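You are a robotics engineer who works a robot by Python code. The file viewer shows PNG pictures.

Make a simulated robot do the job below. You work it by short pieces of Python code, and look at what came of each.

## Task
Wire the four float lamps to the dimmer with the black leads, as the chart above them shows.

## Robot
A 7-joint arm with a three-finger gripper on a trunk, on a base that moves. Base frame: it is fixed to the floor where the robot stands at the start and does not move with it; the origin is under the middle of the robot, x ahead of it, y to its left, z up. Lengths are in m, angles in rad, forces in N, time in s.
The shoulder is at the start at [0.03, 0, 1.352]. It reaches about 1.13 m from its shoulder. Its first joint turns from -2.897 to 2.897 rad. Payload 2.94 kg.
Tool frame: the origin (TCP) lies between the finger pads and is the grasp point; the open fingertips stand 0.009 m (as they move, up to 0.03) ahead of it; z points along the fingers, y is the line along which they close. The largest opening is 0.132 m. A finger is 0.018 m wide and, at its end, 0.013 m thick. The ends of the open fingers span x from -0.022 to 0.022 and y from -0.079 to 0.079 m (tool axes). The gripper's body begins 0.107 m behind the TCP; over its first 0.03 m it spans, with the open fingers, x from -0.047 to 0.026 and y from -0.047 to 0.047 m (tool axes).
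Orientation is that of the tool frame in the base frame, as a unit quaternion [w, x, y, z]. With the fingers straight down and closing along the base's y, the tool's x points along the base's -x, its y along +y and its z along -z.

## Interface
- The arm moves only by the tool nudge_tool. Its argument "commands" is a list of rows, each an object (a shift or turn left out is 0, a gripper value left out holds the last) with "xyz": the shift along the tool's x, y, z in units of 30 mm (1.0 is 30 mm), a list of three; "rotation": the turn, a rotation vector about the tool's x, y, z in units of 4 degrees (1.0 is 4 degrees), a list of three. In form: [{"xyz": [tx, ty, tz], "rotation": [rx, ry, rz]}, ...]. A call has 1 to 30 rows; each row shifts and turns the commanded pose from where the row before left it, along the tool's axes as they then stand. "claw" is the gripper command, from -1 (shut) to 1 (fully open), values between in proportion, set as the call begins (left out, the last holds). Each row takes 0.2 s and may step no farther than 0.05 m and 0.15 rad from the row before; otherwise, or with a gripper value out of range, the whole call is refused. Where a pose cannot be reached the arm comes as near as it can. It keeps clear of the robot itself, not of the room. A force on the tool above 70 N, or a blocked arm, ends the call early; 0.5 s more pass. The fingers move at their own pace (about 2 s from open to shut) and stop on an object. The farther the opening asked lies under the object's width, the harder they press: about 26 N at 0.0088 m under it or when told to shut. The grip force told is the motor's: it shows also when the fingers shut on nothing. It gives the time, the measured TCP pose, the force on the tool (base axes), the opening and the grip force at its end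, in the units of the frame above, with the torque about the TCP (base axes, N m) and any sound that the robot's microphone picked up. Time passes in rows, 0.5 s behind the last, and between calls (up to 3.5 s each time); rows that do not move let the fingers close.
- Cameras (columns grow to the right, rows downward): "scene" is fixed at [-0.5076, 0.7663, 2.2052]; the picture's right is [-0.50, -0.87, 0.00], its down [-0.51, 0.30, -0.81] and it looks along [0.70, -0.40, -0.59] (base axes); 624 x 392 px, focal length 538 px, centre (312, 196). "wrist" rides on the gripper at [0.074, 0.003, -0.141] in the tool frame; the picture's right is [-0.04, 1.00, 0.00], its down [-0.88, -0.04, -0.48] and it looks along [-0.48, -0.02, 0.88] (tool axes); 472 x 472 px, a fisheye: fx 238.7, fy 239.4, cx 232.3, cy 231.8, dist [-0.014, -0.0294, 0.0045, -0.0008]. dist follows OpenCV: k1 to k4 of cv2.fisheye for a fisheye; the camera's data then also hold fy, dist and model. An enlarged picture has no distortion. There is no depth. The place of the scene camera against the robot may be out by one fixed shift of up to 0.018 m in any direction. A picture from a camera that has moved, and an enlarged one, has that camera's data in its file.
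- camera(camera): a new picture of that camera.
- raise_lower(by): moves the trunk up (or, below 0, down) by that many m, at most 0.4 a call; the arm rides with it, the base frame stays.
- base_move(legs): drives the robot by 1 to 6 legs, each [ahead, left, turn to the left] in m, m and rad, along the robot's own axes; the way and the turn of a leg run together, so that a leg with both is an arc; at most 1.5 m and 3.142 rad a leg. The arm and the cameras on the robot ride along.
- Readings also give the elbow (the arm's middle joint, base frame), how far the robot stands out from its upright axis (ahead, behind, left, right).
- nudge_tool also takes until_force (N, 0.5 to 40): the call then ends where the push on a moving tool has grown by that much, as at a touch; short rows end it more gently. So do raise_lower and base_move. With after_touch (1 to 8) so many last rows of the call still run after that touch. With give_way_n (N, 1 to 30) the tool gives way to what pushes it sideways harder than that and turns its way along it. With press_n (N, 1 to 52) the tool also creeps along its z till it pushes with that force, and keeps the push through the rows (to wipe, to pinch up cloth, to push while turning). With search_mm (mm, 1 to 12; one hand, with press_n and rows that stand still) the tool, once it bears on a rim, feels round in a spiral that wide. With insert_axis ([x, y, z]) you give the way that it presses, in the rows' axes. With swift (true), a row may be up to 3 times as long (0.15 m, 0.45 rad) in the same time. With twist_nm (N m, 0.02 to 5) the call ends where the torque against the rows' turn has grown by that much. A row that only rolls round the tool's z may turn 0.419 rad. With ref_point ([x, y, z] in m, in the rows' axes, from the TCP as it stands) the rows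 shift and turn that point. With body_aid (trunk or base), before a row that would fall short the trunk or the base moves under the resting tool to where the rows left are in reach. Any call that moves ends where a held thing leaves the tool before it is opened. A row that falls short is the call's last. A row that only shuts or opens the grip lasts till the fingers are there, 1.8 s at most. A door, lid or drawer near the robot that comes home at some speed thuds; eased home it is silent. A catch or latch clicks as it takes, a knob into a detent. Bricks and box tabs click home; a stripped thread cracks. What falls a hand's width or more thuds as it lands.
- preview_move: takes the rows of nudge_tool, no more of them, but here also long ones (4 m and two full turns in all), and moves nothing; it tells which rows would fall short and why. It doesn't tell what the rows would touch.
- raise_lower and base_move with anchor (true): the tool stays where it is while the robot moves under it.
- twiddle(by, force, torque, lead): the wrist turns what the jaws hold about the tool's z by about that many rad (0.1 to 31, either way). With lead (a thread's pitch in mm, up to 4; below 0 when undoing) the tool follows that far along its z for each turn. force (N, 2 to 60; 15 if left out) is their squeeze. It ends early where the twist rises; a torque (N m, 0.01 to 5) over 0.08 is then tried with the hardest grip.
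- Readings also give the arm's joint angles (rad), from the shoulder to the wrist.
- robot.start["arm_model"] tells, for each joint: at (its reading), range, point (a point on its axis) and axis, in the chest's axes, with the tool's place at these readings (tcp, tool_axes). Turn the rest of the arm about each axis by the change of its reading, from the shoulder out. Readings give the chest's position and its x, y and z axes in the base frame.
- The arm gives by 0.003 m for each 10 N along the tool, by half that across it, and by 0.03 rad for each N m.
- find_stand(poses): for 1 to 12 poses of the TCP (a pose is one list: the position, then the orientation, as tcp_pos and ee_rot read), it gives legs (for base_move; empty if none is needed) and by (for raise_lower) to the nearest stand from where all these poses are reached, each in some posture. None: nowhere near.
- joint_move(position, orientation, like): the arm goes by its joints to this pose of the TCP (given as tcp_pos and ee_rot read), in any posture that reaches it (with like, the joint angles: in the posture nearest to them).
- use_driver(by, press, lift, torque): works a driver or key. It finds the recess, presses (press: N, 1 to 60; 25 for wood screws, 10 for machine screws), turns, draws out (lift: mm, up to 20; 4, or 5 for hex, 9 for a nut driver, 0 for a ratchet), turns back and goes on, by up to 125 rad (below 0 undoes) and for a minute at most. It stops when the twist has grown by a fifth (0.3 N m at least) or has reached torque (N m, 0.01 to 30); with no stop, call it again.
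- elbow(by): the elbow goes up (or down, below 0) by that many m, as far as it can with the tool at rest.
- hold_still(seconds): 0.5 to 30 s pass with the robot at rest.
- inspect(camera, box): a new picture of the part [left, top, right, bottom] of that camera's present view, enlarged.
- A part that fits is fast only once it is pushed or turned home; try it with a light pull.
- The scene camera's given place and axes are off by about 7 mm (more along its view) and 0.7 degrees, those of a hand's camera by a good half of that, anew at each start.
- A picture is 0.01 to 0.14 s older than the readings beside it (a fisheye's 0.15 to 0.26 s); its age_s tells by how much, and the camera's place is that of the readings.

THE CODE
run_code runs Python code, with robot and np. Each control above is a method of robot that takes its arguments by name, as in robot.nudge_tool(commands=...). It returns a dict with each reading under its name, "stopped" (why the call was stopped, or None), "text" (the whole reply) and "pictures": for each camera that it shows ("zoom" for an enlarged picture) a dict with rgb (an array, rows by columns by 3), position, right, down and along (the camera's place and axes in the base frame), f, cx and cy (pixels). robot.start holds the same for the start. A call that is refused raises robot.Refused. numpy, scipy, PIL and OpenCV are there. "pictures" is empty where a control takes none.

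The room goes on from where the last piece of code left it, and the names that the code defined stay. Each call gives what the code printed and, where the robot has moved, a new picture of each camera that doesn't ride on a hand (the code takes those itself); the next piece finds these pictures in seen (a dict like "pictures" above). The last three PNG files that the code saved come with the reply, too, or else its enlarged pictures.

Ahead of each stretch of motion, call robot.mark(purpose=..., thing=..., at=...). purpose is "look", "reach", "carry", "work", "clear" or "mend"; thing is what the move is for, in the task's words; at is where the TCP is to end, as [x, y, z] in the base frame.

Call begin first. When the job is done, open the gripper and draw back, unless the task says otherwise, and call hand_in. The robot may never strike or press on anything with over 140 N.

Request:
begin()

```text
The code runs in /workdir/runs/start0.
t: 0.0
tcp_pos: [0.441, -0.3029, 1.2442]
ee_rot: [-0.001, -0.001, 1.0, 0.0]
ft_force: [0.6, 1.2, 0.2]
wrist_torque: [0.0, 0.0, -0.01]
gripper_width: 0.132
grasp_force: 0.1
joint angles: [0.641, 0.056, 0.476, 1.733, 0.002, 0.876, -0.641]
elbow: [0.1583, -0.0982, 1.7469]
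trunk travel left (down, up): [-0.415, 0.125]
robot x, y, heading: [-0.0024, 0.0012, 0.002]
stands out: [0.506, 0.27, 0.27, 0.392]
chest position: [0.0047, -0.0007, 1.3502]
chest axes: [[1.0, 0.0, -0.0033], [0.0, 1.0, 0.0011], [0.0033, -0.0011, 1.0]]
at 0 s; pictures: scene
```

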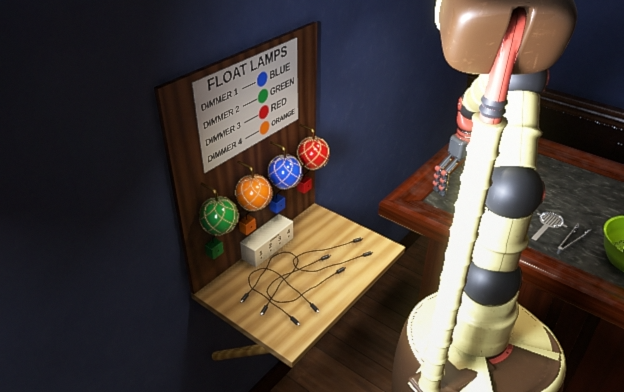

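```python
print(robot.start.keys())
print(robot.start['text'])
print(robot.start['arm_model'])
p=robot.start['pictures']['scene']
print({k:v for k,v in p.items() if k!='rgb'})
z1=robot.inspect(camera='scene',box=[180,20,340,180])
z2=robot.inspect(camera='scene',box=[190,160,330,280])
z3=robot.inspect(camera='scene',box=[230,220,390,340])
print({k:v for k,v in z3['pictures']['zoom'].items() if k!='rgb'}, z3['pictures']['zoom']['rgb'].shape)
```

```text
dict_keys(['stopped', 'text', 't', 'tcp_pos', 'ee_rot', 'ft_force', 'wrist_torque', 'gripper_width', 'grasp_force', 'joint angles', 'elbow', 'trunk travel left (down, up)', 'robot x, y, heading', 'stands out', 'chest position', 'chest axes', 'pictures', 'arm_model'])
t: 0.0
tcp_pos: [0.441, -0.3029, 1.2442]
ee_rot: [-0.001, -0.001, 1.0, 0.0]
ft_force: [0.6, 1.2, 0.2]
wrist_torque: [0.0, 0.0, -0.01]
gripper_width: 0.132
grasp_force: 0.1
joint angles: [0.641, 0.056, 0.476, 1.733, 0.002, 0.876, -0.641]
elbow: [0.1583, -0.0982, 1.7469]
trunk travel left (down, up): [-0.415, 0.125]
robot x, y, heading: [-0.0024, 0.0012, 0.002]
stands out: [0.506, 0.27, 0.27, 0.392]
chest position: [0.0047, -0.0007, 1.3502]
chest axes: [[1.0, 0.0, -0.0033], [0.0, 1.0, 0.0011], [0.0033, -0.0011, 1.0]]
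{'at': [0.63984, 0.05498, 0.47595, 1.73259, 0.0014, 0.87598, -0.64088], 'range': [[-2.86234, 2.86234], [-1.46608, 2.05949], [-0.45379, 1.65806], [0.03491, 2.56563], [-2.86234, 2.86234], [-2.00713, 2.00713], [-3.00197, 3.00197]], 'point': [[0.0261, 0.0013, -0.1768], [0.0255, 0.0015, 0.0012], [0.0347, -0.0056, 0.2245], [0.1537, -0.0944, 0.3967], [0.2567, -0.171, 0.3448], [0.4306, -0.3001, 0.1662], [0.4309, -0.3002, 0.0962]], 'axis': [[0.0033, -0.0011, -1.0], [0.5971, 0.8022, 0.0011], [0.5971, 0.8022, 0.0011], [0.5971, 0.8022, 0.0011], [0.6194, -0.4602, -0.6361], [0.5978, 0.8016, 0.0022], [0.0056, -0.0015, -1.0]], 'slides': [False, False, False, False, False, False, False], 'tcp': [0.4321, -0.3005, -0.1018], 'tool_axes': [[-1.0, 0.0, -0.0056], [0.0, 1.0, -0.0015], [0.0056, -0.0015, -1.0]]}
{'position': array([-0.5076,  0.7663,  2.2052]), 'right': array([-0.5013, -0.8652,  0.    ]), 'down': array([-0.5111,  0.2961, -0.8069]), 'along': array([ 0.6982, -0.4045, -0.5907]), 'f': 538.5, 'cx': 312.0, 'cy': 196.0, 'age_s': 0.087}
{'position': array([-0.5076,  0.7663,  2.2052]), 'right': array([-0.5013, -0.8652,  0.    ]), 'down': array([-0.5111,  0.2961, -0.8069]), 'along': array([ 0.6982, -0.4045, -0.5907]), 'f': 1759.1, 'cx': 318.5, 'cy': -78.4, 'age_s': 0.087} (392, 624, 3)
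at 0 s; pictures: 002_zoom.png, 003_zoom.png, 004_zoom.png
```

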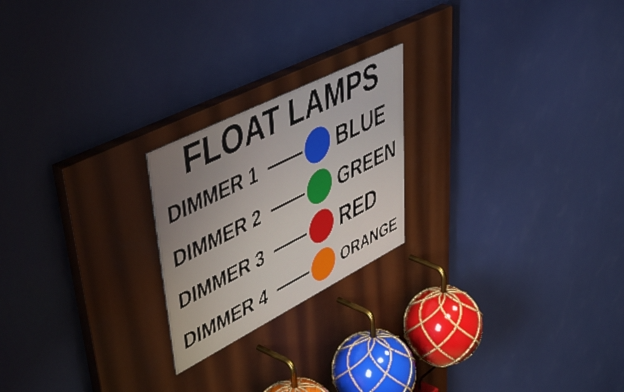

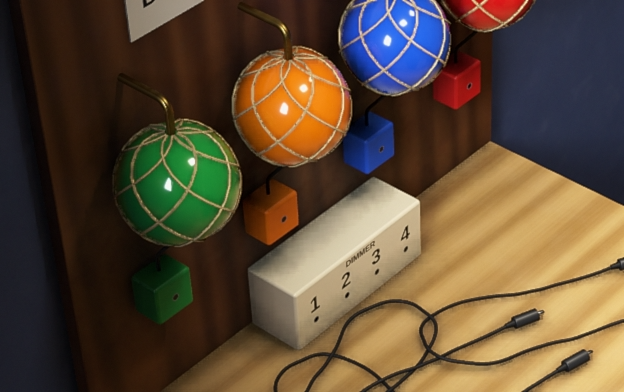

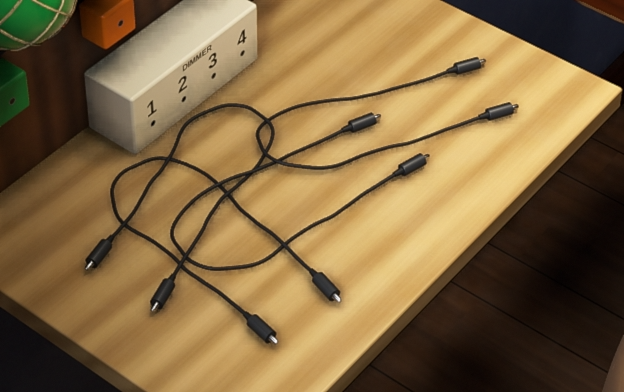

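```python
from PIL import Image
import cv2
def save(p,name,s=1):
    im=Image.fromarray(p['rgb'] if isinstance(p,dict) else p)
    if s!=1: im=im.resize((int(im.width*s),int(im.height*s)),Image.LANCZOS)
    im.save(name)
def zoom(cam,box):
    return robot.inspect(camera=cam,box=box)['pictures']['zoom']
za=zoom('scene',[236,242,326,298]); save(za,'a.png',2)
zb=zoom('scene',[236,274,326,330]); save(zb,'b.png',2)
w=robot.camera(camera='wrist')['pictures']['wrist']; save(w,'c.png',2)
print({k:v for k,v in w.items() if k!='rgb'})
```

```text
{'position': array([ 0.3664, -0.3001,  1.3837]), 'right': array([0.0413, 0.9992, 0.    ]), 'down': array([ 0.8792, -0.0364,  0.4751]), 'along': array([ 0.4748, -0.0196, -0.8799]), 'f': 238.7, 'cx': 232.3, 'cy': 231.8, 'fy': 239.4, 'dist': array([-0.014 , -0.0294,  0.0045, -0.0008]), 'model': 'fisheye', 'age_s': 0.217}
at 0 s; pictures: a.png, b.png, c.png
```

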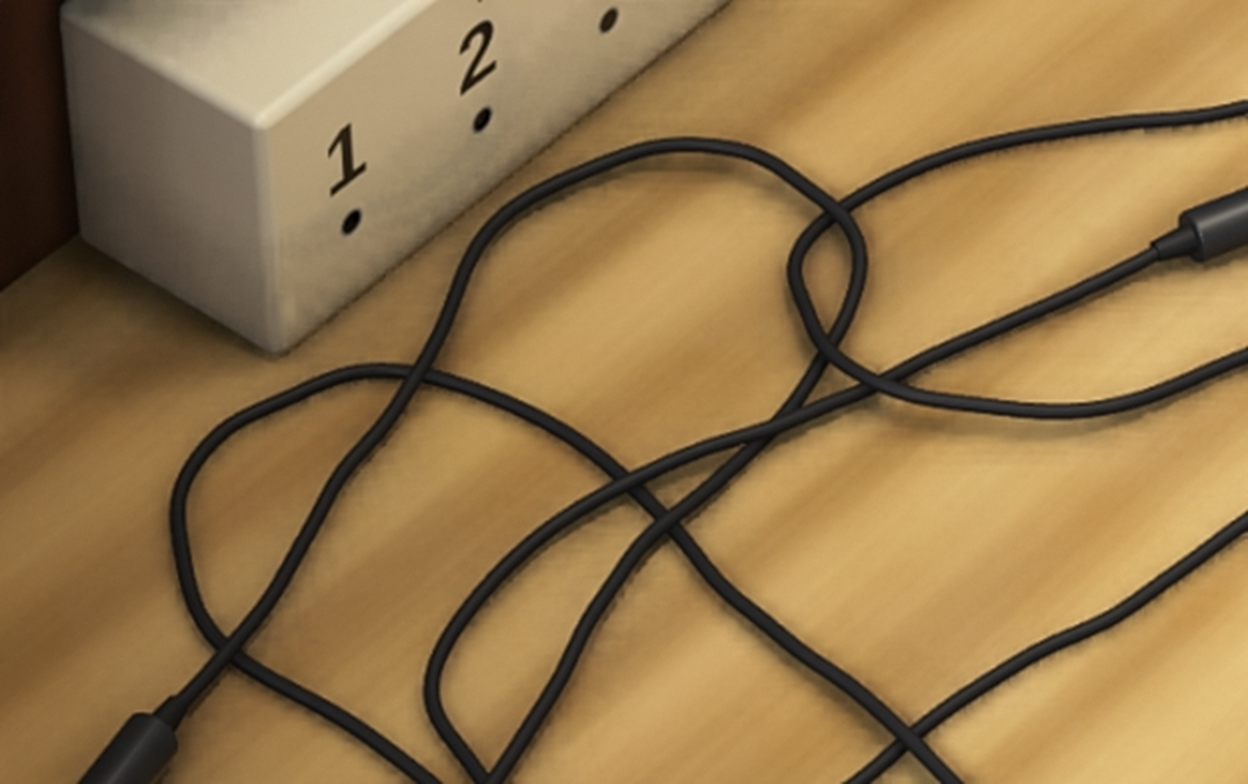

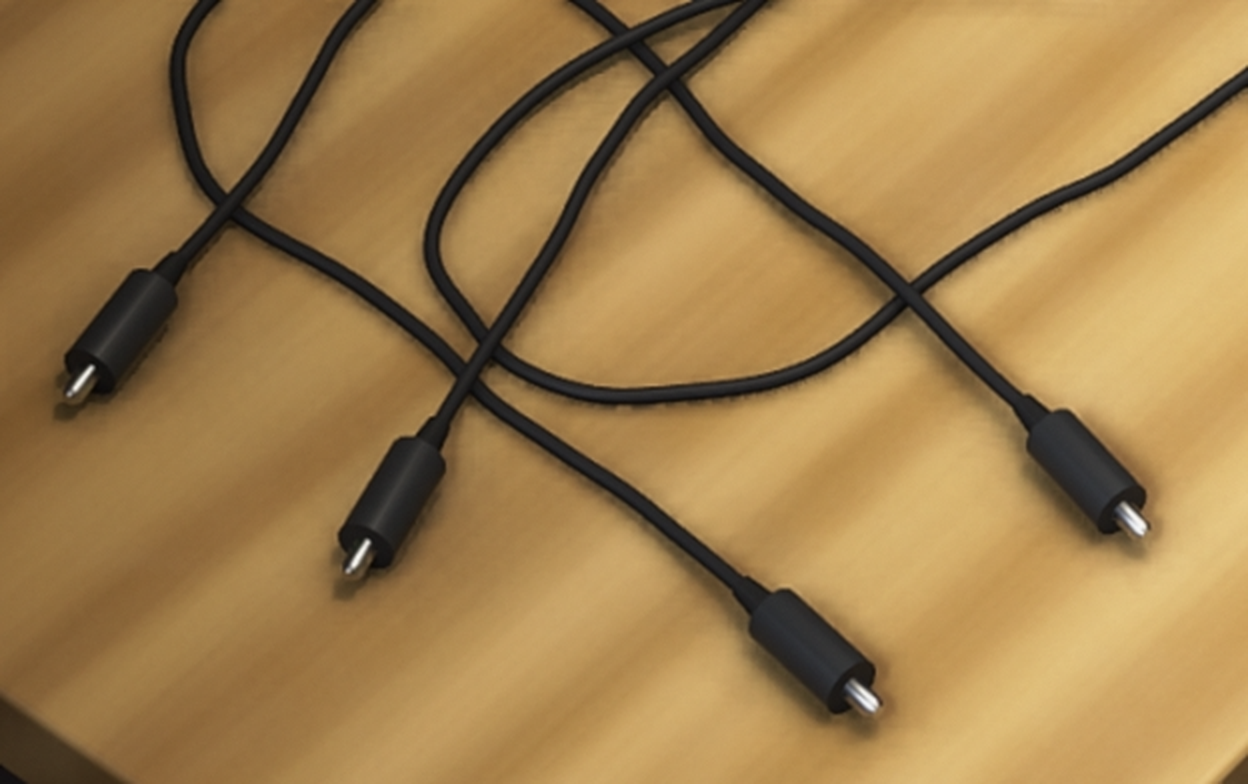

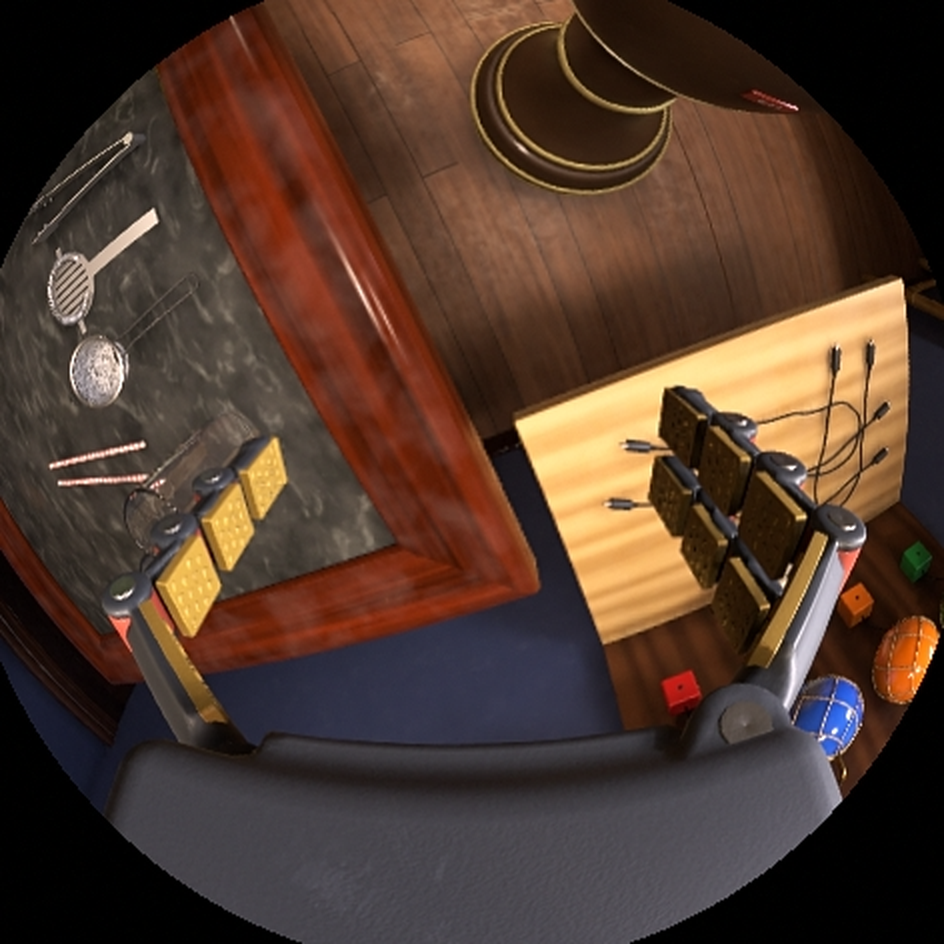

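```python
from scipy.spatial.transform import Rotation as Rot
np.set_printoptions(precision=4,suppress=True)
def ray(p,u,v):
    if p.get('model')=='fisheye':
        K=np.array([[p['f'],0,p['cx']],[0,p['fy'],p['cy']],[0,0,1]])
        xd=(u-p['cx'])/p['f']; yd=(v-p['cy'])/p['fy']; td=np.hypot(xd,yd); k=p['dist']; t=td
        for _ in range(30):
            t-= (t*(1+k[0]*t**2+k[1]*t**4+k[2]*t**6+k[3]*t**8)-td)/(1+3*k[0]*t**2+5*k[1]*t**4+7*k[2]*t**6+9*k[3]*t**8)
        c=np.array([np.sin(t)*xd/td,np.sin(t)*yd/td,np.cos(t)])
    else:
        c=np.array([(u-p['cx'])/p['f'],(v-p['cy'])/p.get('fy',p['f']),1.])
    d=c[0]*p['right']+c[1]*p['down']+c[2]*p['along']
    return np.array(p['position']),d/np.linalg.norm(d)
def proj(p,X):
    d=np.asarray(X)-p['position']; c=np.array([d@p['right'],d@p['down'],d@p['along']])
    if p.get('model')=='fisheye':
        r=np.hypot(c[0],c[1]); t=np.arctan2(r,c[2]); k=p['dist']; td=t*(1+k[0]*t**2+k[1]*t**4+k[2]*t**6+k[3]*t**8)
        return np.array([p['cx']+p['f']*td*c[0]/r,p['cy']+p['fy']*td*c[1]/r])
    return np.array([p['cx']+p['f']*c[0]/c[2],p['cy']+p.get('fy',p['f'])*c[1]/c[2]])
def tri(*rays):
    A=np.zeros((3,3));b=np.zeros(3)
    for o,d in rays:
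        M=np.eye(3)-np.outer(d,d);A+=M;b+=M@o
    X=np.linalg.solve(A,b)
    return X,[float(np.linalg.norm(np.cross(X-o,d))) for o,d in rays]
def onz(p,u,v,z):
    o,d=ray(p,u,v); return o+d*(z-o[2])/d[2]
S0=robot.start['pictures']['scene']; W0=w
for n,a,b in [('front right corner',(405,247),(515/2,417/2)),('front left',(292,363),(902/2,281/2)),('back right',(315,203),(604/2,644/2)),('back left',(192,294),(900/2,500/2))]:
    print(n,tri(ray(S0,*a),ray(W0,*b)))
wa=zoom('wrist',[380,140,470,260]); save(wa,'a.png',2)
wb=zoom('wrist',[300,200,380,280]); save(wb,'b.png',2)
wc=zoom('wrist',[310,250,470,410]); save(wc,'c.png',2)
for q in (wa,wb,wc): print({k:v for k,v in q.items() if k!='rgb'},q['rgb'].shape)
```

```text
front right corner (array([ 0.5727, -0.2512,  0.9152]), [0.007568137937802029, 0.007568137937801796])
front left (array([0.3536, 0.3325, 0.9057]), [0.0013778825691663048, 0.0013778825691663874])
back right (array([ 0.9643, -0.1025,  0.9107]), [0.007366689775892101, 0.007366689775891997])
back left (array([0.7399, 0.4898, 0.9102]), [0.008038933084204513, 0.008038933084204487])
{'position': array([ 0.3664, -0.3001,  1.3837]), 'right': array([0.0413, 0.9992, 0.    ]), 'down': array([ 0.8792, -0.0364,  0.4751]), 'along': array([ 0.4748, -0.0196, -0.8799]), 'f': 200.9, 'cx': 41.1, 'cy': 430.6, 'age_s': 0.217} (472, 472, 3)
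{'position': array([ 0.3664, -0.3001,  1.3837]), 'right': array([0.0413, 0.9992, 0.    ]), 'down': array([ 0.8792, -0.0364,  0.4751]), 'along': array([ 0.4748, -0.0196, -0.8799]), 'f': 1065.1, 'cx': -311.2, 'cy': 191.8, 'age_s': 0.217} (472, 472, 3)
{'position': array([ 0.3664, -0.3001,  1.3837]), 'right': array([0.0413, 0.9992, 0.    ]), 'down': array([ 0.8792, -0.0364,  0.4751]), 'along': array([ 0.4748, -0.0196, -0.8799]), 'f': 228.5, 'cx': -18.3, 'cy': -18.3, 'age_s': 0.217} (472, 472, 3)
at 0 s; pictures: a.png, b.png, c.png
```

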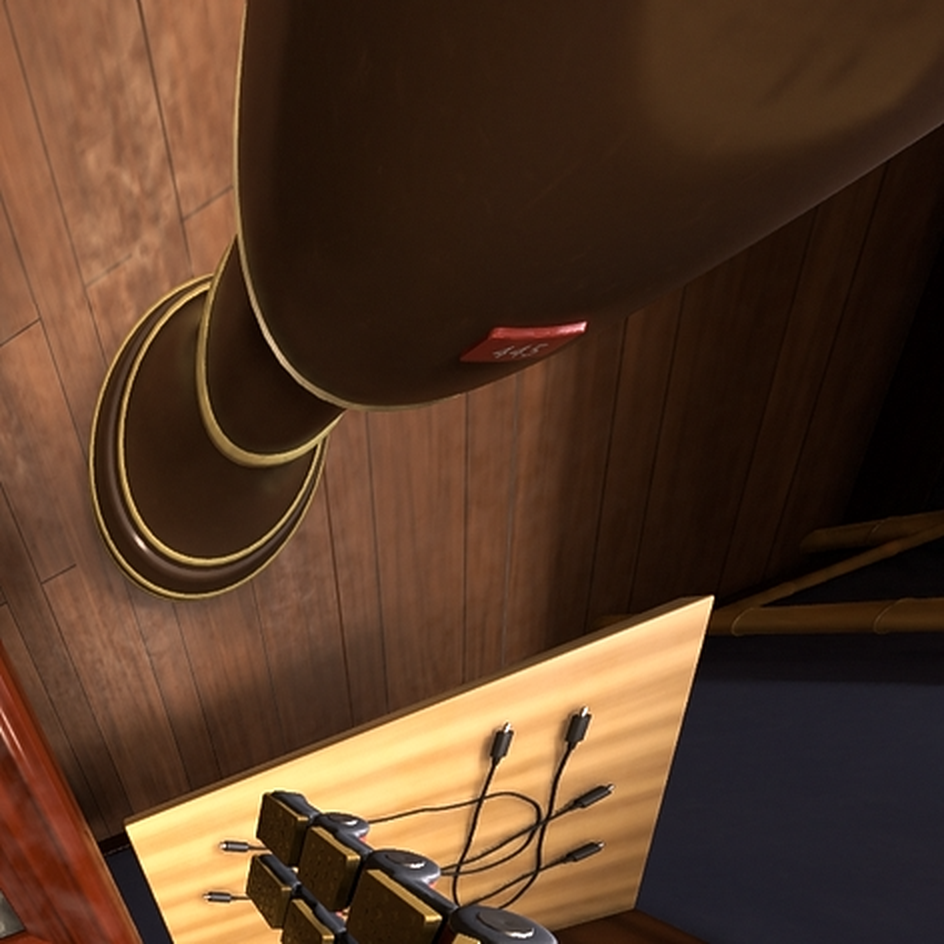

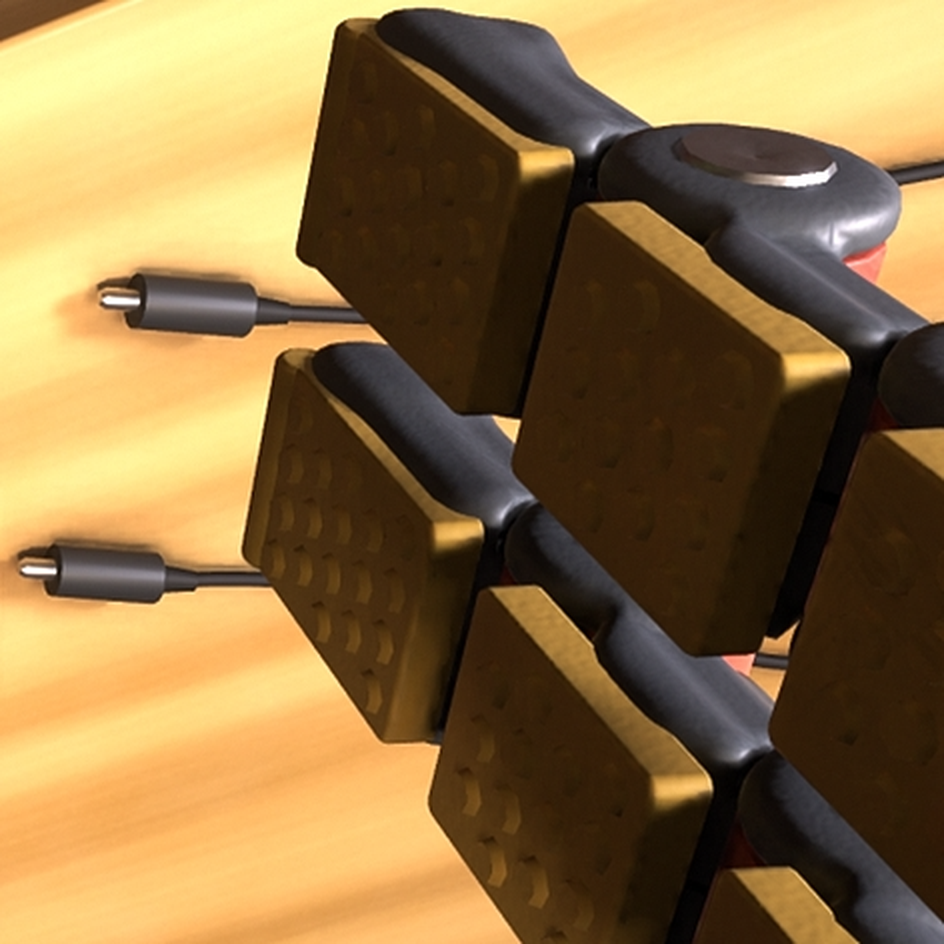

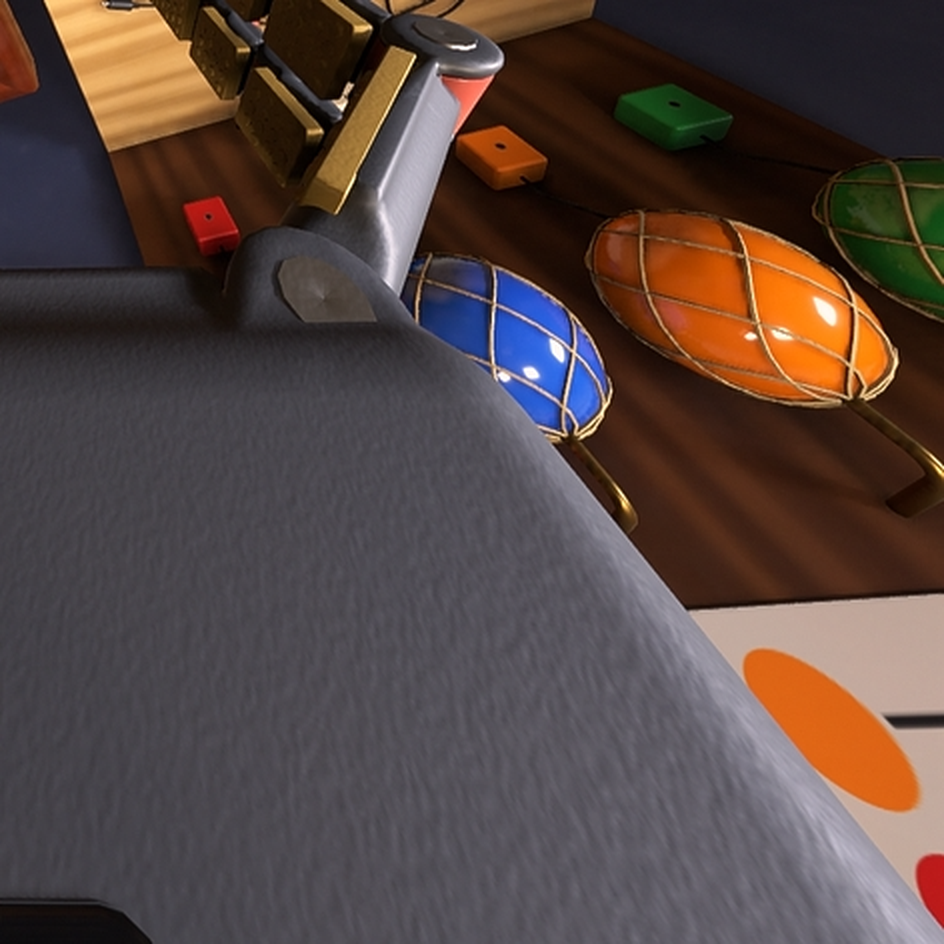

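```python
tiles=[]
for x0 in range(190,410,80):
    for y0 in range(140,370,50):
        tiles.append(zoom('scene',[x0,y0,x0+104,min(y0+65,392)]))
print(len(tiles),tiles[0]['f'])
yaw=np.radians(20.7); N=np.array([np.cos(yaw),np.sin(yaw),0]); L=np.array([-np.sin(yaw),np.cos(yaw),0]); Z=np.array([0,0,1.])
B=np.stack([N,L,Z],1)  # board coords -> base
def projN(p,X):
    d=X-p['position']; c=np.stack([d@p['right'],d@p['down'],d@p['along']],-1)
    if p.get('model')=='fisheye':
        r=np.hypot(c[...,0],c[...,1]); t=np.arctan2(r,c[...,2]); k=p['dist']; td=t*(1+k[0]*t**2+k[1]*t**4+k[2]*t**6+k[3]*t**8)
        return p['cx']+p['f']*td*c[...,0]/r,p['cy']+p['fy']*td*c[...,1]/r
    return p['cx']+p['f']*c[...,0]/c[...,2],p['cy']+p['f']*c[...,1]/c[...,2]
def topview(tiles,z=0.914,n0=0.90,n1=0.42,l0=0.24,l1=-0.46,res=0.0005,grid=True):
    nn,ll=np.meshgrid(np.arange(n0,n1,-res),np.arange(l0,l1,-res),indexing='ij')
    X=nn[...,None]*N+ll[...,None]*L+z*Z
    out=np.zeros(nn.shape+(3,),np.uint8)
    for p in tiles:
        u,v=projN(p,X); h,w_=p['rgb'].shape[:2]
        m=(u>2)&(u<w_-3)&(v>2)&(v<h-3)
        im=cv2.remap(p['rgb'],u.astype(np.float32),v.astype(np.float32),cv2.INTER_CUBIC)
        out[m]=im[m]
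    if grid:
        for n in np.arange(np.ceil(n1*20)/20,n0,0.05):
            r=int((n0-n)/res); cv2.line(out,(0,r),(12,r),(255,255,255),1); cv2.putText(out,'%.2f'%n,(14,r+4),0,0.45,(255,255,255))
        for l in np.arange(np.ceil(l1*20)/20,l0,0.05):
            c=int((l0-l)/res); cv2.line(out,(c,0),(c,12),(255,255,255),1); cv2.putText(out,'%.2f'%l,(c-18,26),0,0.45,(255,255,255))
    return out
tv=topview(tiles); save(tv,'a.png')
zs1=zoom('scene',[196,205,300,270]); save(zs1,'b.png',2)
zs2=zoom('scene',[230,165,334,230]); save(zs2,'c.png',2)
```

```text
15 3231.0
at 0 s; pictures: a.png, b.png, c.png
```

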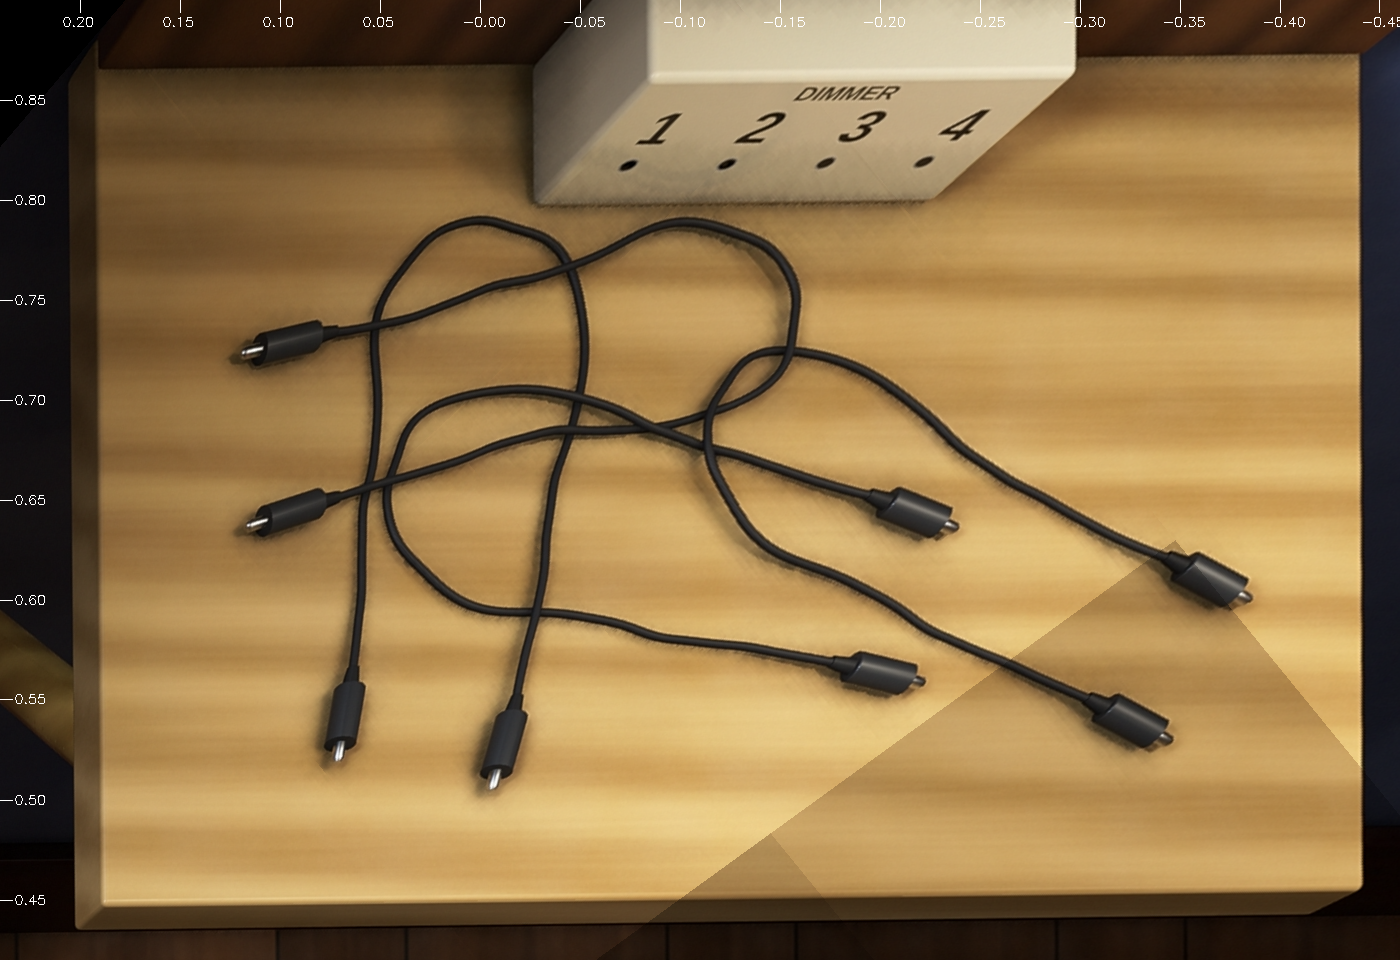

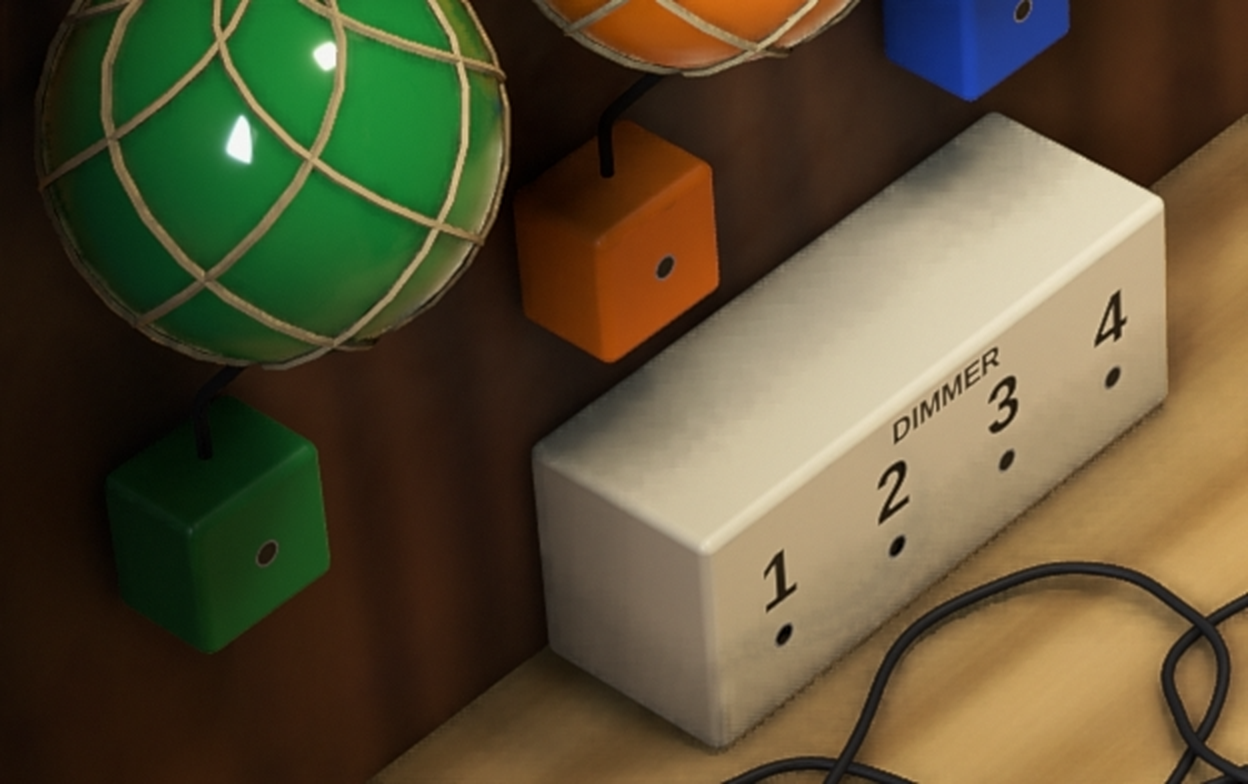

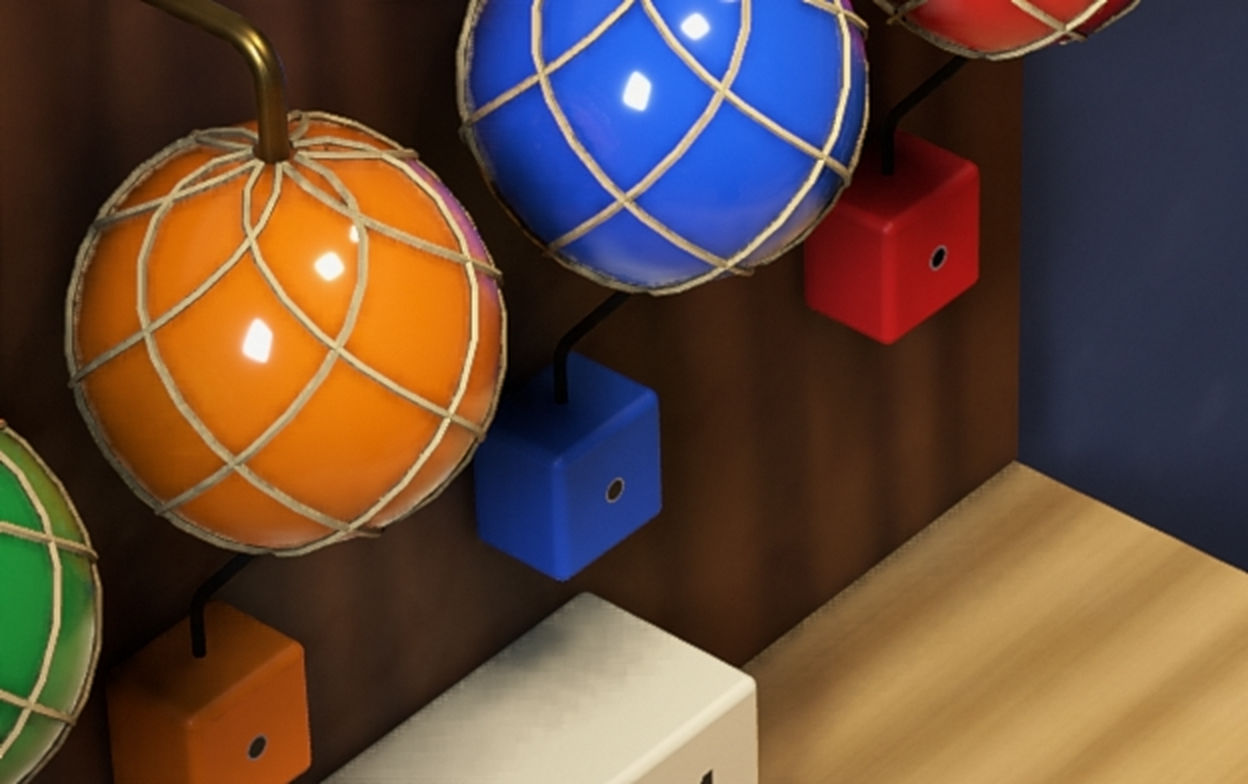

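```python
def onn(p,u,v,n):
    o,d=ray(p,u,v); return o+d*(n-o@N)/(d@N)
def bb(X): return B.T@np.asarray(X)
h=lambda u,v:((u+.5)/2-.5,(v+.5)/2-.5)
zt=0.91
print('wall',bb(onz(zs2,*h(1018,461),zt)),bb(onz(zs1,*h(550,648),zt)))
print('dim front',bb(onz(zs1,*h(722,750),zt)),bb(onz(zs1,*h(1167,402),zt)))
nd=0.802
for q in [(784,634),(897,546),(1007,460),(1113,377),(706,550),(1163,200)]: print('dim',bb(onn(zs1,*h(*q),nd)))
nw=0.872
for nm,p,q in [('g back top left',zs1,(105,478)),('g back bot left',zs1,(118,596)),('g back top right',zs1,(228,392)),('o btl',zs1,(514,192)),('o bbl',zs1,(522,310)),('b bbl',zs2,(478,532)),('r bbl',zs2,(806,298))]:
    print(nm,bb(onn(p,*h(*q),nw)))
for n_ in (0.83,0.835):
  for nm,p,q in [('g ftl',zs1,(193,530)),('g fbl',zs1,(208,655)),('g ftr',zs1,(317,442)),('g',zs1,(267,552)),('o',zs1,(665,267)),('b',zs2,(615,489)),('r',zs2,(938,257))]:
    print(nm,bb(onn(p,*h(*q),n_)))
print('tri g',bb(tri(ray(zs1,*h(267,552)),ray(wc,*h(675,103)))[0]))
print('tri o',bb(tri(ray(zs1,*h(665,267)),ray(wc,*h(501,146)))[0]))
print('tri r',bb(tri(ray(zs2,*h(938,257)),ray(wc,*h(208,216)))[0]))
print('tri o top',bb(tri(ray(zs2,*h(273,158)),ray(wc,*h(855,400)))[0]))
# orange sphere
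lo=bb(onn(zs1,*h(665,267),0.832))[1]
o,d=ray(zs2,*h(287,333)); C=o+d*(lo-o@L)/(d@L); print('sphere',bb(C),np.linalg.norm(C-o)*110/zs2['f'])
g=zoom('scene',[400,90,500,200]); save(g,'a.png',2)
g=zoom('wrist',[45,205,165,325]); save(g,'b.png',2); wl0=g
```

```text
wall [ 0.8751 -0.4438  0.91  ] [ 0.8696 -0.0294  0.91  ]
dim front [ 0.8008 -0.0303  0.91  ] [ 0.8017 -0.2269  0.91  ]
dim [ 0.802  -0.0593  0.9336]
dim [ 0.802  -0.1072  0.9342]
dim [ 0.802  -0.1553  0.9349]
dim [ 0.802  -0.2031  0.9356]
dim [ 0.802  -0.0318  0.9852]
dim [ 0.802  -0.2279  0.9887]
g back top left [0.872  0.1152 1.0733]
g back bot left [0.872  0.1169 1.0326]
g back top right [0.872  0.0715 1.0741]
o btl [ 0.872  -0.0356  1.0761]
o bbl [ 0.872  -0.0341  1.0343]
b bbl [ 0.872  -0.1849  1.0362]
r bbl [ 0.872  -0.3346  1.0385]
g ftl [0.83   0.1209 1.0828]
g fbl [0.83   0.122  1.0396]
g ftr [0.83   0.0772 1.0834]
g [0.83   0.0983 1.0593]
o [ 0.83   -0.0511  1.061 ]
b [ 0.83   -0.2002  1.0633]
r [ 0.83   -0.3483  1.0653]
g ftl [0.835  0.1172 1.0773]
g fbl [0.835  0.1182 1.0339]
g ftr [0.835  0.0732 1.078 ]
g [0.835  0.0944 1.0538]
o [ 0.835  -0.0557  1.0555]
b [ 0.835  -0.2055  1.0578]
r [ 0.835  -0.3544  1.0598]
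tri g [0.8233 0.1019 1.0574]
tri o [ 0.8254 -0.0486  1.0574]
tri r [ 0.8302 -0.3504  1.0557]
tri o top [ 0.8013 -0.0479  1.2666]
sphere [ 0.8068 -0.053   1.2125] 0.05805754802528545
at 0 s; pictures: a.png, b.png
```

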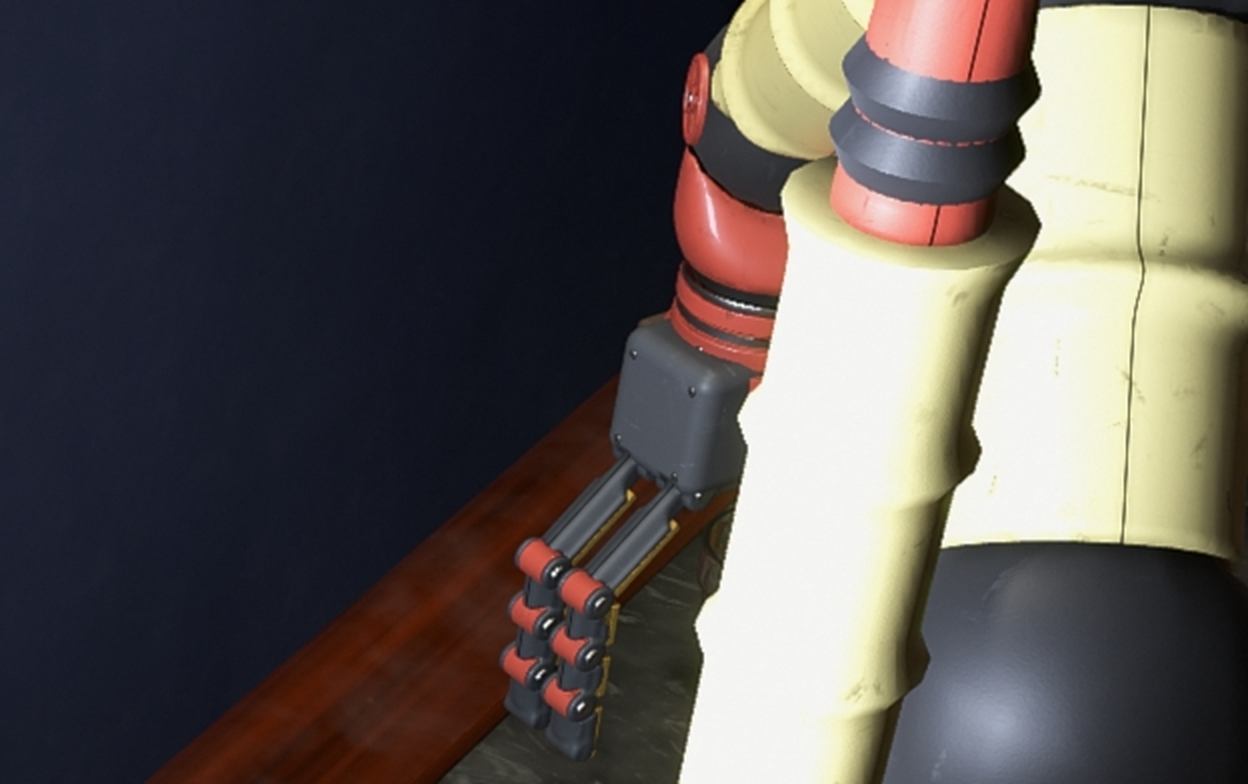

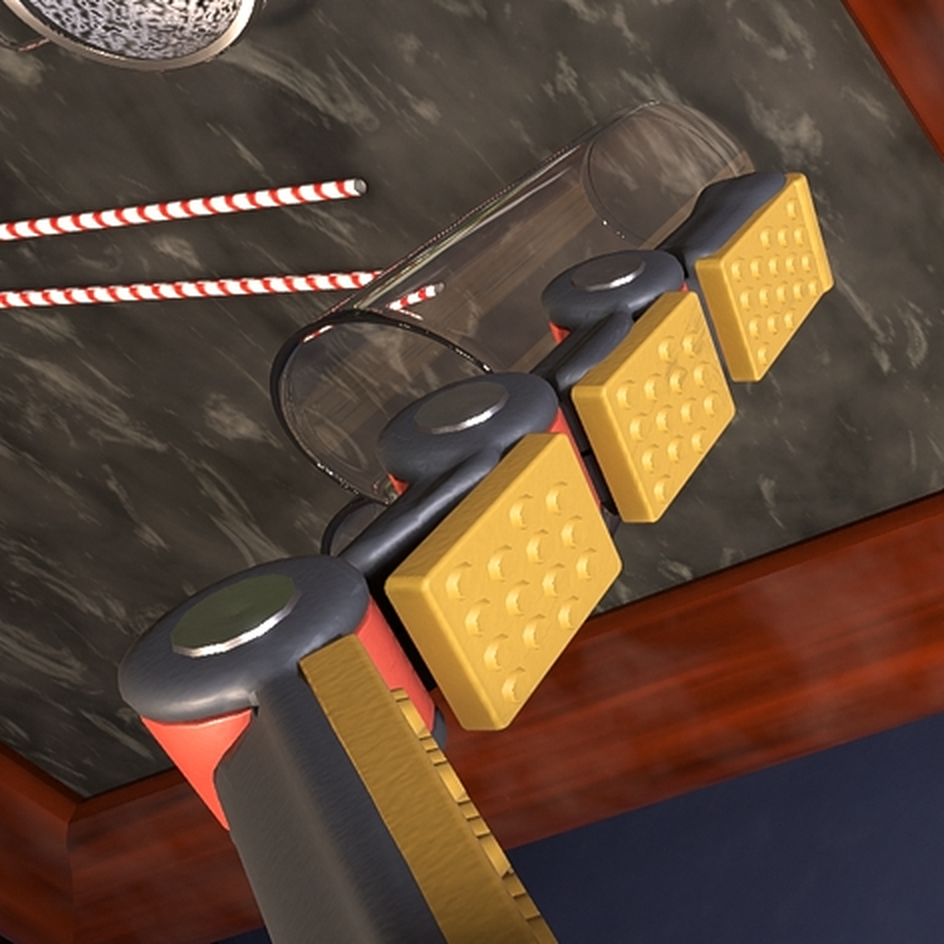

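```python
print('counter corner',[ (bb(t[0]),t) for t in [tri(ray(S0,379,204),ray(W0,530/2,592/2))]])
AM=robot.start['arm_model']
def q2R(q): return Rot.from_quat([q[1],q[2],q[3],q[0]]).as_matrix()
def R2q(R):
    q=Rot.from_matrix(R).as_quat(); return [float(q[3]),float(q[0]),float(q[1]),float(q[2])]
last=robot.start
def pose(r=None):
    r=r or last; return np.array(r['tcp_pos'],float),q2R(r['ee_rot'])
def fk(q,r=None):
    r=r or last
    R=np.eye(3);t=np.zeros(3);pts=[]
    for i in range(7):
        a=np.array(AM['axis'][i]);a/=np.linalg.norm(a);p=np.array(AM['point'][i])
        pts.append(R@p+t)
        Ri=Rot.from_rotvec(a*(q[i]-AM['at'][i])).as_matrix()
        t=t+R@(p-Ri@p);R=R@Ri
    C=np.array(r['chest axes']).T;c=np.array(r['chest position'])
    return C@(R@np.array(AM['tcp'])+t)+c, C@R@np.array(AM['tool_axes']).T,[C@p+c for p in pts]
print(fk(last['joint angles'])[:2])
def drawpts(p,pts,s=2,col=(0,255,255),im=None,r=1):
    if im is None: im=np.array(Image.fromarray(p['rgb']).resize((p['rgb'].shape[1]*s,p['rgb'].shape[0]*s),Image.LANCZOS))
    for X in pts:
        u=(proj(p,X)+.5)*s-.5
        if np.all(np.abs(u)<1e4): cv2.circle(im,(int(round(u[0])),int(round(u[1]))),r,col,-1)
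    return im
def boxedges(lo,hi,n=25):
    P=[]
    for ax in range(3):
        o=[i for i in range(3) if i!=ax]
        for a in (lo[o[0]],hi[o[0]]):
            for b in (lo[o[1]],hi[o[1]]):
                for t in np.linspace(lo[ax],hi[ax],n):
                    v=np.zeros(3);v[ax]=t;v[o[0]]=a;v[o[1]]=b;P.append(v)
    return np.array(P)
p0,R0=pose()
def totool(p,u,v,ax,val,pr):
    o,d=ray(p,u,v); o=pr[1].T@(o-pr[0]); d=pr[1].T@d; return o+d*(val-o[ax])/d[ax]
for q in [(805,175),(833,285),(800,190),(826,290),(720,258),(753,380),(695,293),(735,410),(605,395),(655,521),(563,435),(620,565),(425,590),(503,728)]:
    print(q,totool(wl0,*h(*q),1,-0.066,(p0,R0)))
for q in [(337,25),(297,258),(517,153),(465,412),(278,355),(243,553),(432,523),(388,740),(575,207),(513,465),(783,360),(480,592),(430,803),(652,782)]:
    print(q,totool(wb,*h(*q),1,0.066,(p0,R0)))
for q in [(99,298),(137,302),(255,310),(293,313),(195,278),(192,334),(20,568),(53,570),(165,578),(197,579)]:
    print(q,bb(onz(wb,*h(*q),0.917)))
```

```text
counter corner [(array([ 0.6047, -0.4882,  1.0049]), (array([ 0.7382, -0.243 ,  1.0049]), [0.003733828027704866, 0.003733828027704697]))]
(array([ 0.4359, -0.3013,  1.246 ]), array([[-1.    ,  0.0014,  0.0014],
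       [ 0.0014,  1.    ,  0.0009],
       [-0.0014,  0.0009, -1.    ]]))
(805, 175) [ 0.01   -0.066   0.0049]
(833, 285) [-0.0079 -0.066   0.0045]
(800, 190) [ 0.009  -0.066   0.0022]
(826, 290) [-0.0072 -0.066   0.0019]
(720, 258) [ 0.0117 -0.066  -0.022 ]
(753, 380) [-0.0053 -0.066  -0.0233]
(695, 293) [ 0.011  -0.066  -0.0291]
(735, 410) [-0.0057 -0.066  -0.0289]
(605, 395) [ 0.0112 -0.066  -0.0488]
(655, 521) [-0.0053 -0.066  -0.0489]
(563, 435) [ 0.0118 -0.066  -0.0559]
(620, 565) [-0.0047 -0.066  -0.0558]
(425, 590) [ 0.0119 -0.066  -0.0753]
(503, 728) [-0.0044 -0.066  -0.0752]
(337, 25) [ 0.0245  0.066  -0.0005]
(297, 258) [ 0.0072  0.066  -0.0008]
(517, 153) [ 0.0256  0.066  -0.026 ]
(465, 412) [ 0.0091  0.066  -0.0268]
(278, 355) [-0.0008  0.066  -0.0005]
(243, 553) [-0.0182  0.066  -0.0006]
(432, 523) [ 0.0006  0.066  -0.0259]
(388, 740) [-0.016   0.066  -0.0266]
(575, 207) [ 0.0253  0.066  -0.0329]
(513, 465) [ 0.009  0.066 -0.033]
(783, 360) [ 0.026   0.066  -0.0521]
(480, 592) [ 0.      0.066  -0.0328]
(430, 803) [-0.016  0.066 -0.033]
(652, 782) [ 0.0011  0.066  -0.052 ]
(99, 298) [ 0.5155 -0.338   0.917 ]
(137, 302) [ 0.5202 -0.3297  0.917 ]
(255, 310) [ 0.5336 -0.3037  0.917 ]
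(293, 313) [ 0.5381 -0.2953  0.917 ]
(195, 278) [ 0.5193 -0.3153  0.917 ]
(192, 334) [ 0.5341 -0.3194  0.917 ]
(20, 568) [ 0.5845 -0.3761  0.917 ]
(53, 570) [ 0.5885 -0.3684  0.917 ]
(165, 578) [ 0.6024 -0.342   0.917 ]
(197, 579) [ 0.606  -0.3344  0.917 ]
at 0 s; pictures: none, as the robot has not moved
```

```python
g=zoom('scene',[400,90,500,200])
P=list(boxedges([-0.047,-0.047,-0.18],[0.026,0.047,-0.107]))
for z_,r_ in [(-0.2,0.04),(-0.235,0.045),(-0.268,0.055)]:
    P+=[np.array([r_*np.cos(a),r_*np.sin(a),z_]) for a in np.linspace(0,6.28,50)]
P+=list(boxedges([-0.022,0.066,0],[0.022,0.079,0.009],8))
save(drawpts(g,[p0+R0@v for v in P]),'a.png')
def Rplug(u,phi,rho):
    # u: plug axis (base), phi: lean of the fingers toward the pin, rho: hand leans to the right of the plug
    u=np.asarray(u,float);u=u/np.linalg.norm(u); left=np.cross(Z,u);left/=np.linalg.norm(left);up=np.cross(u,left)
    phi,rho=np.radians([phi,rho]); b=up*np.cos(rho)-left*np.sin(rho)
    z=-b*np.cos(phi)+u*np.sin(phi); x=-u*np.cos(phi)-b*np.sin(phi)
    return np.stack([x,np.cross(z,x),z],1)
def boxsurf(lo,hi,n=9):
    G=np.stack(np.meshgrid(*[np.linspace(a,b,n) for a,b in zip(lo,hi)]),-1).reshape(-1,3)
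    return G[((G==np.array(lo))|(G==np.array(hi))).any(1)]
HAND={'body':boxsurf([-0.047,-0.047,-0.18],[0.026,0.047,-0.107]),
 'wrist':np.array([[r_*np.cos(a),r_*np.sin(a),z_] for z_,r_ in [(-0.19,0.042),(-0.21,0.042),(-0.235,0.05),(-0.25,0.056),(-0.268,0.058),(-0.29,0.056),(-0.31,0.045)] for a in np.linspace(0,6.28,30)]),
 'cam':boxsurf([0.026,-0.025,-0.18],[0.1,0.025,-0.125]),
 'prox':boxsurf([-0.024,-0.04,-0.107],[0.024,0.04,-0.05]),
 'fing':boxsurf([-0.022,-0.029,-0.05],[0.022,0.029,0.005])}
LAMPL=dict(green=0.097,orange=-0.053,blue=-0.203,red=-0.353); DIML={1:-0.059,2:-0.107,3:-0.155,4:-0.203}
def dbox(P,lo,hi):
    d=np.maximum(np.array(lo)-P,P-np.array(hi)); return np.linalg.norm(np.maximum(d,0),axis=1)+np.minimum(d.max(1),0)
def clear(p,R,parts=('body','wrist','cam','prox'),extra={}):
    best=(9,'')
    for k in parts:
        P=(p+HAND[k]@R.T)@B
        ob={'table':P[:,2]-0.91,'wall':0.87-P[:,0],'dimmer':dbox(P,[0.80,-0.229,0.9],[0.87,-0.03,0.987]),'counter':dbox(P,[-1,-1.2,0.9],[0.61,-0.48,1.01])}
        for c,l in LAMPL.items():
            ob['s'+c]=np.linalg.norm(P-[0.803,l,1.21],axis=1)-0.059
            ob['b'+c]=dbox(P,[0.83,l-0.022,1.033],[0.87,l+0.022,1.078])
        for e,(lo,hi) in extra.items(): ob[e]=dbox(P,lo,hi)
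        for o_,d in ob.items():
            if d.min()<best[0]: best=(round(float(d.min()),3),k+'/'+o_)
    return best
for nm,G in [('d1',[0.779,-0.059,0.934]),('d2',[0.779,-0.107,0.934]),('or',[0.81,-0.053,1.056])]:
    for phi in (5,10,15,20,25):
        row=[]
        for rho in ((0,20,30,40,50,60) if nm!='or' else (50,60,70,80,90)):
            R=Rplug(N,phi,rho); row.append((rho,)+clear(B@G-R[:,2]*0.027,R))
        print(nm,phi,row)
```

```text
d1 5 [(0, -0.05, 'wrist/sorange'), (20, -0.045, 'wrist/sblue'), (30, -0.048, 'wrist/sblue'), (40, -0.032, 'wrist/sblue'), (50, -0.001, 'body/dimmer'), (60, -0.014, 'body/dimmer')]
d1 10 [(0, -0.041, 'wrist/sorange'), (20, -0.029, 'wrist/sblue'), (30, -0.037, 'wrist/sblue'), (40, -0.015, 'wrist/sblue'), (50, 0.001, 'body/dimmer'), (60, -0.002, 'body/dimmer')]
d1 15 [(0, -0.017, 'wrist/sorange'), (20, -0.006, 'wrist/sblue'), (30, -0.012, 'wrist/sblue'), (40, 0.006, 'wrist/sblue'), (50, 0.01, 'body/dimmer'), (60, 0.01, 'body/dimmer')]
d1 20 [(0, 0.008, 'wrist/sorange'), (20, 0.019, 'wrist/sblue'), (30, 0.013, 'wrist/sblue'), (40, 0.025, 'prox/dimmer'), (50, 0.023, 'body/dimmer'), (60, 0.021, 'prox/table')]
d1 25 [(0, 0.032, 'wrist/sorange'), (20, 0.033, 'prox/dimmer'), (30, 0.032, 'prox/dimmer'), (40, 0.032, 'prox/dimmer'), (50, 0.032, 'prox/dimmer'), (60, 0.019, 'prox/table')]
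d2 5 [(0, -0.041, 'wrist/sorange'), (20, -0.049, 'wrist/sblue'), (30, -0.039, 'wrist/sblue'), (40, -0.027, 'wrist/sred'), (50, -0.018, 'wrist/sred'), (60, 0.004, 'prox/dimmer')]
d2 10 [(0, -0.023, 'wrist/sorange'), (20, -0.039, 'wrist/sblue'), (30, -0.023, 'wrist/sblue'), (40, -0.01, 'wrist/sred'), (50, 0.001, 'wrist/sred'), (60, 0.009, 'body/dimmer')]
d2 15 [(0, -0.003, 'wrist/sorange'), (20, -0.016, 'wrist/sblue'), (30, -0.003, 'wrist/sblue'), (40, 0.013, 'wrist/sred'), (50, 0.018, 'prox/dimmer'), (60, 0.014, 'body/dimmer')]
d2 20 [(0, 0.019, 'wrist/sorange'), (20, 0.009, 'wrist/sblue'), (30, 0.02, 'wrist/sblue'), (40, 0.025, 'prox/dimmer'), (50, 0.025, 'prox/dimmer'), (60, 0.021, 'prox/table')]
d2 25 [(0, 0.038, 'body/sorange'), (20, 0.033, 'prox/dimmer'), (30, 0.032, 'prox/dimmer'), (40, 0.032, 'prox/dimmer'), (50, 0.032, 'prox/dimmer'), (60, 0.019, 'prox/table')]
or 5 [(50, -0.052, 'body/sblue'), (60, -0.048, 'body/sblue'), (70, -0.053, 'wrist/sred'), (80, -0.014, 'body/bblue'), (90, -0.014, 'body/bblue')]
or 10 [(50, -0.054, 'body/sblue'), (60, -0.049, 'wrist/sred'), (70, -0.041, 'wrist/sred'), (80, -0.004, 'wrist/sred'), (90, -0.003, 'body/bblue')]
or 15 [(50, -0.056, 'body/sblue'), (60, -0.047, 'body/sblue'), (70, -0.024, 'wrist/sred'), (80, 0.009, 'body/bblue'), (90, 0.009, 'body/bblue')]
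or 20 [(50, -0.039, 'body/sblue'), (60, -0.038, 'body/sblue'), (70, -0.011, 'body/sblue'), (80, 0.02, 'body/sblue'), (90, 0.022, 'body/bblue')]
or 25 [(50, -0.022, 'body/sblue'), (60, -0.023, 'body/sblue'), (70, -0.005, 'body/sblue'), (80, 0.022, 'body/sblue'), (90, 0.022, 'body/dimmer')]
at 0 s; pictures: a.png
```

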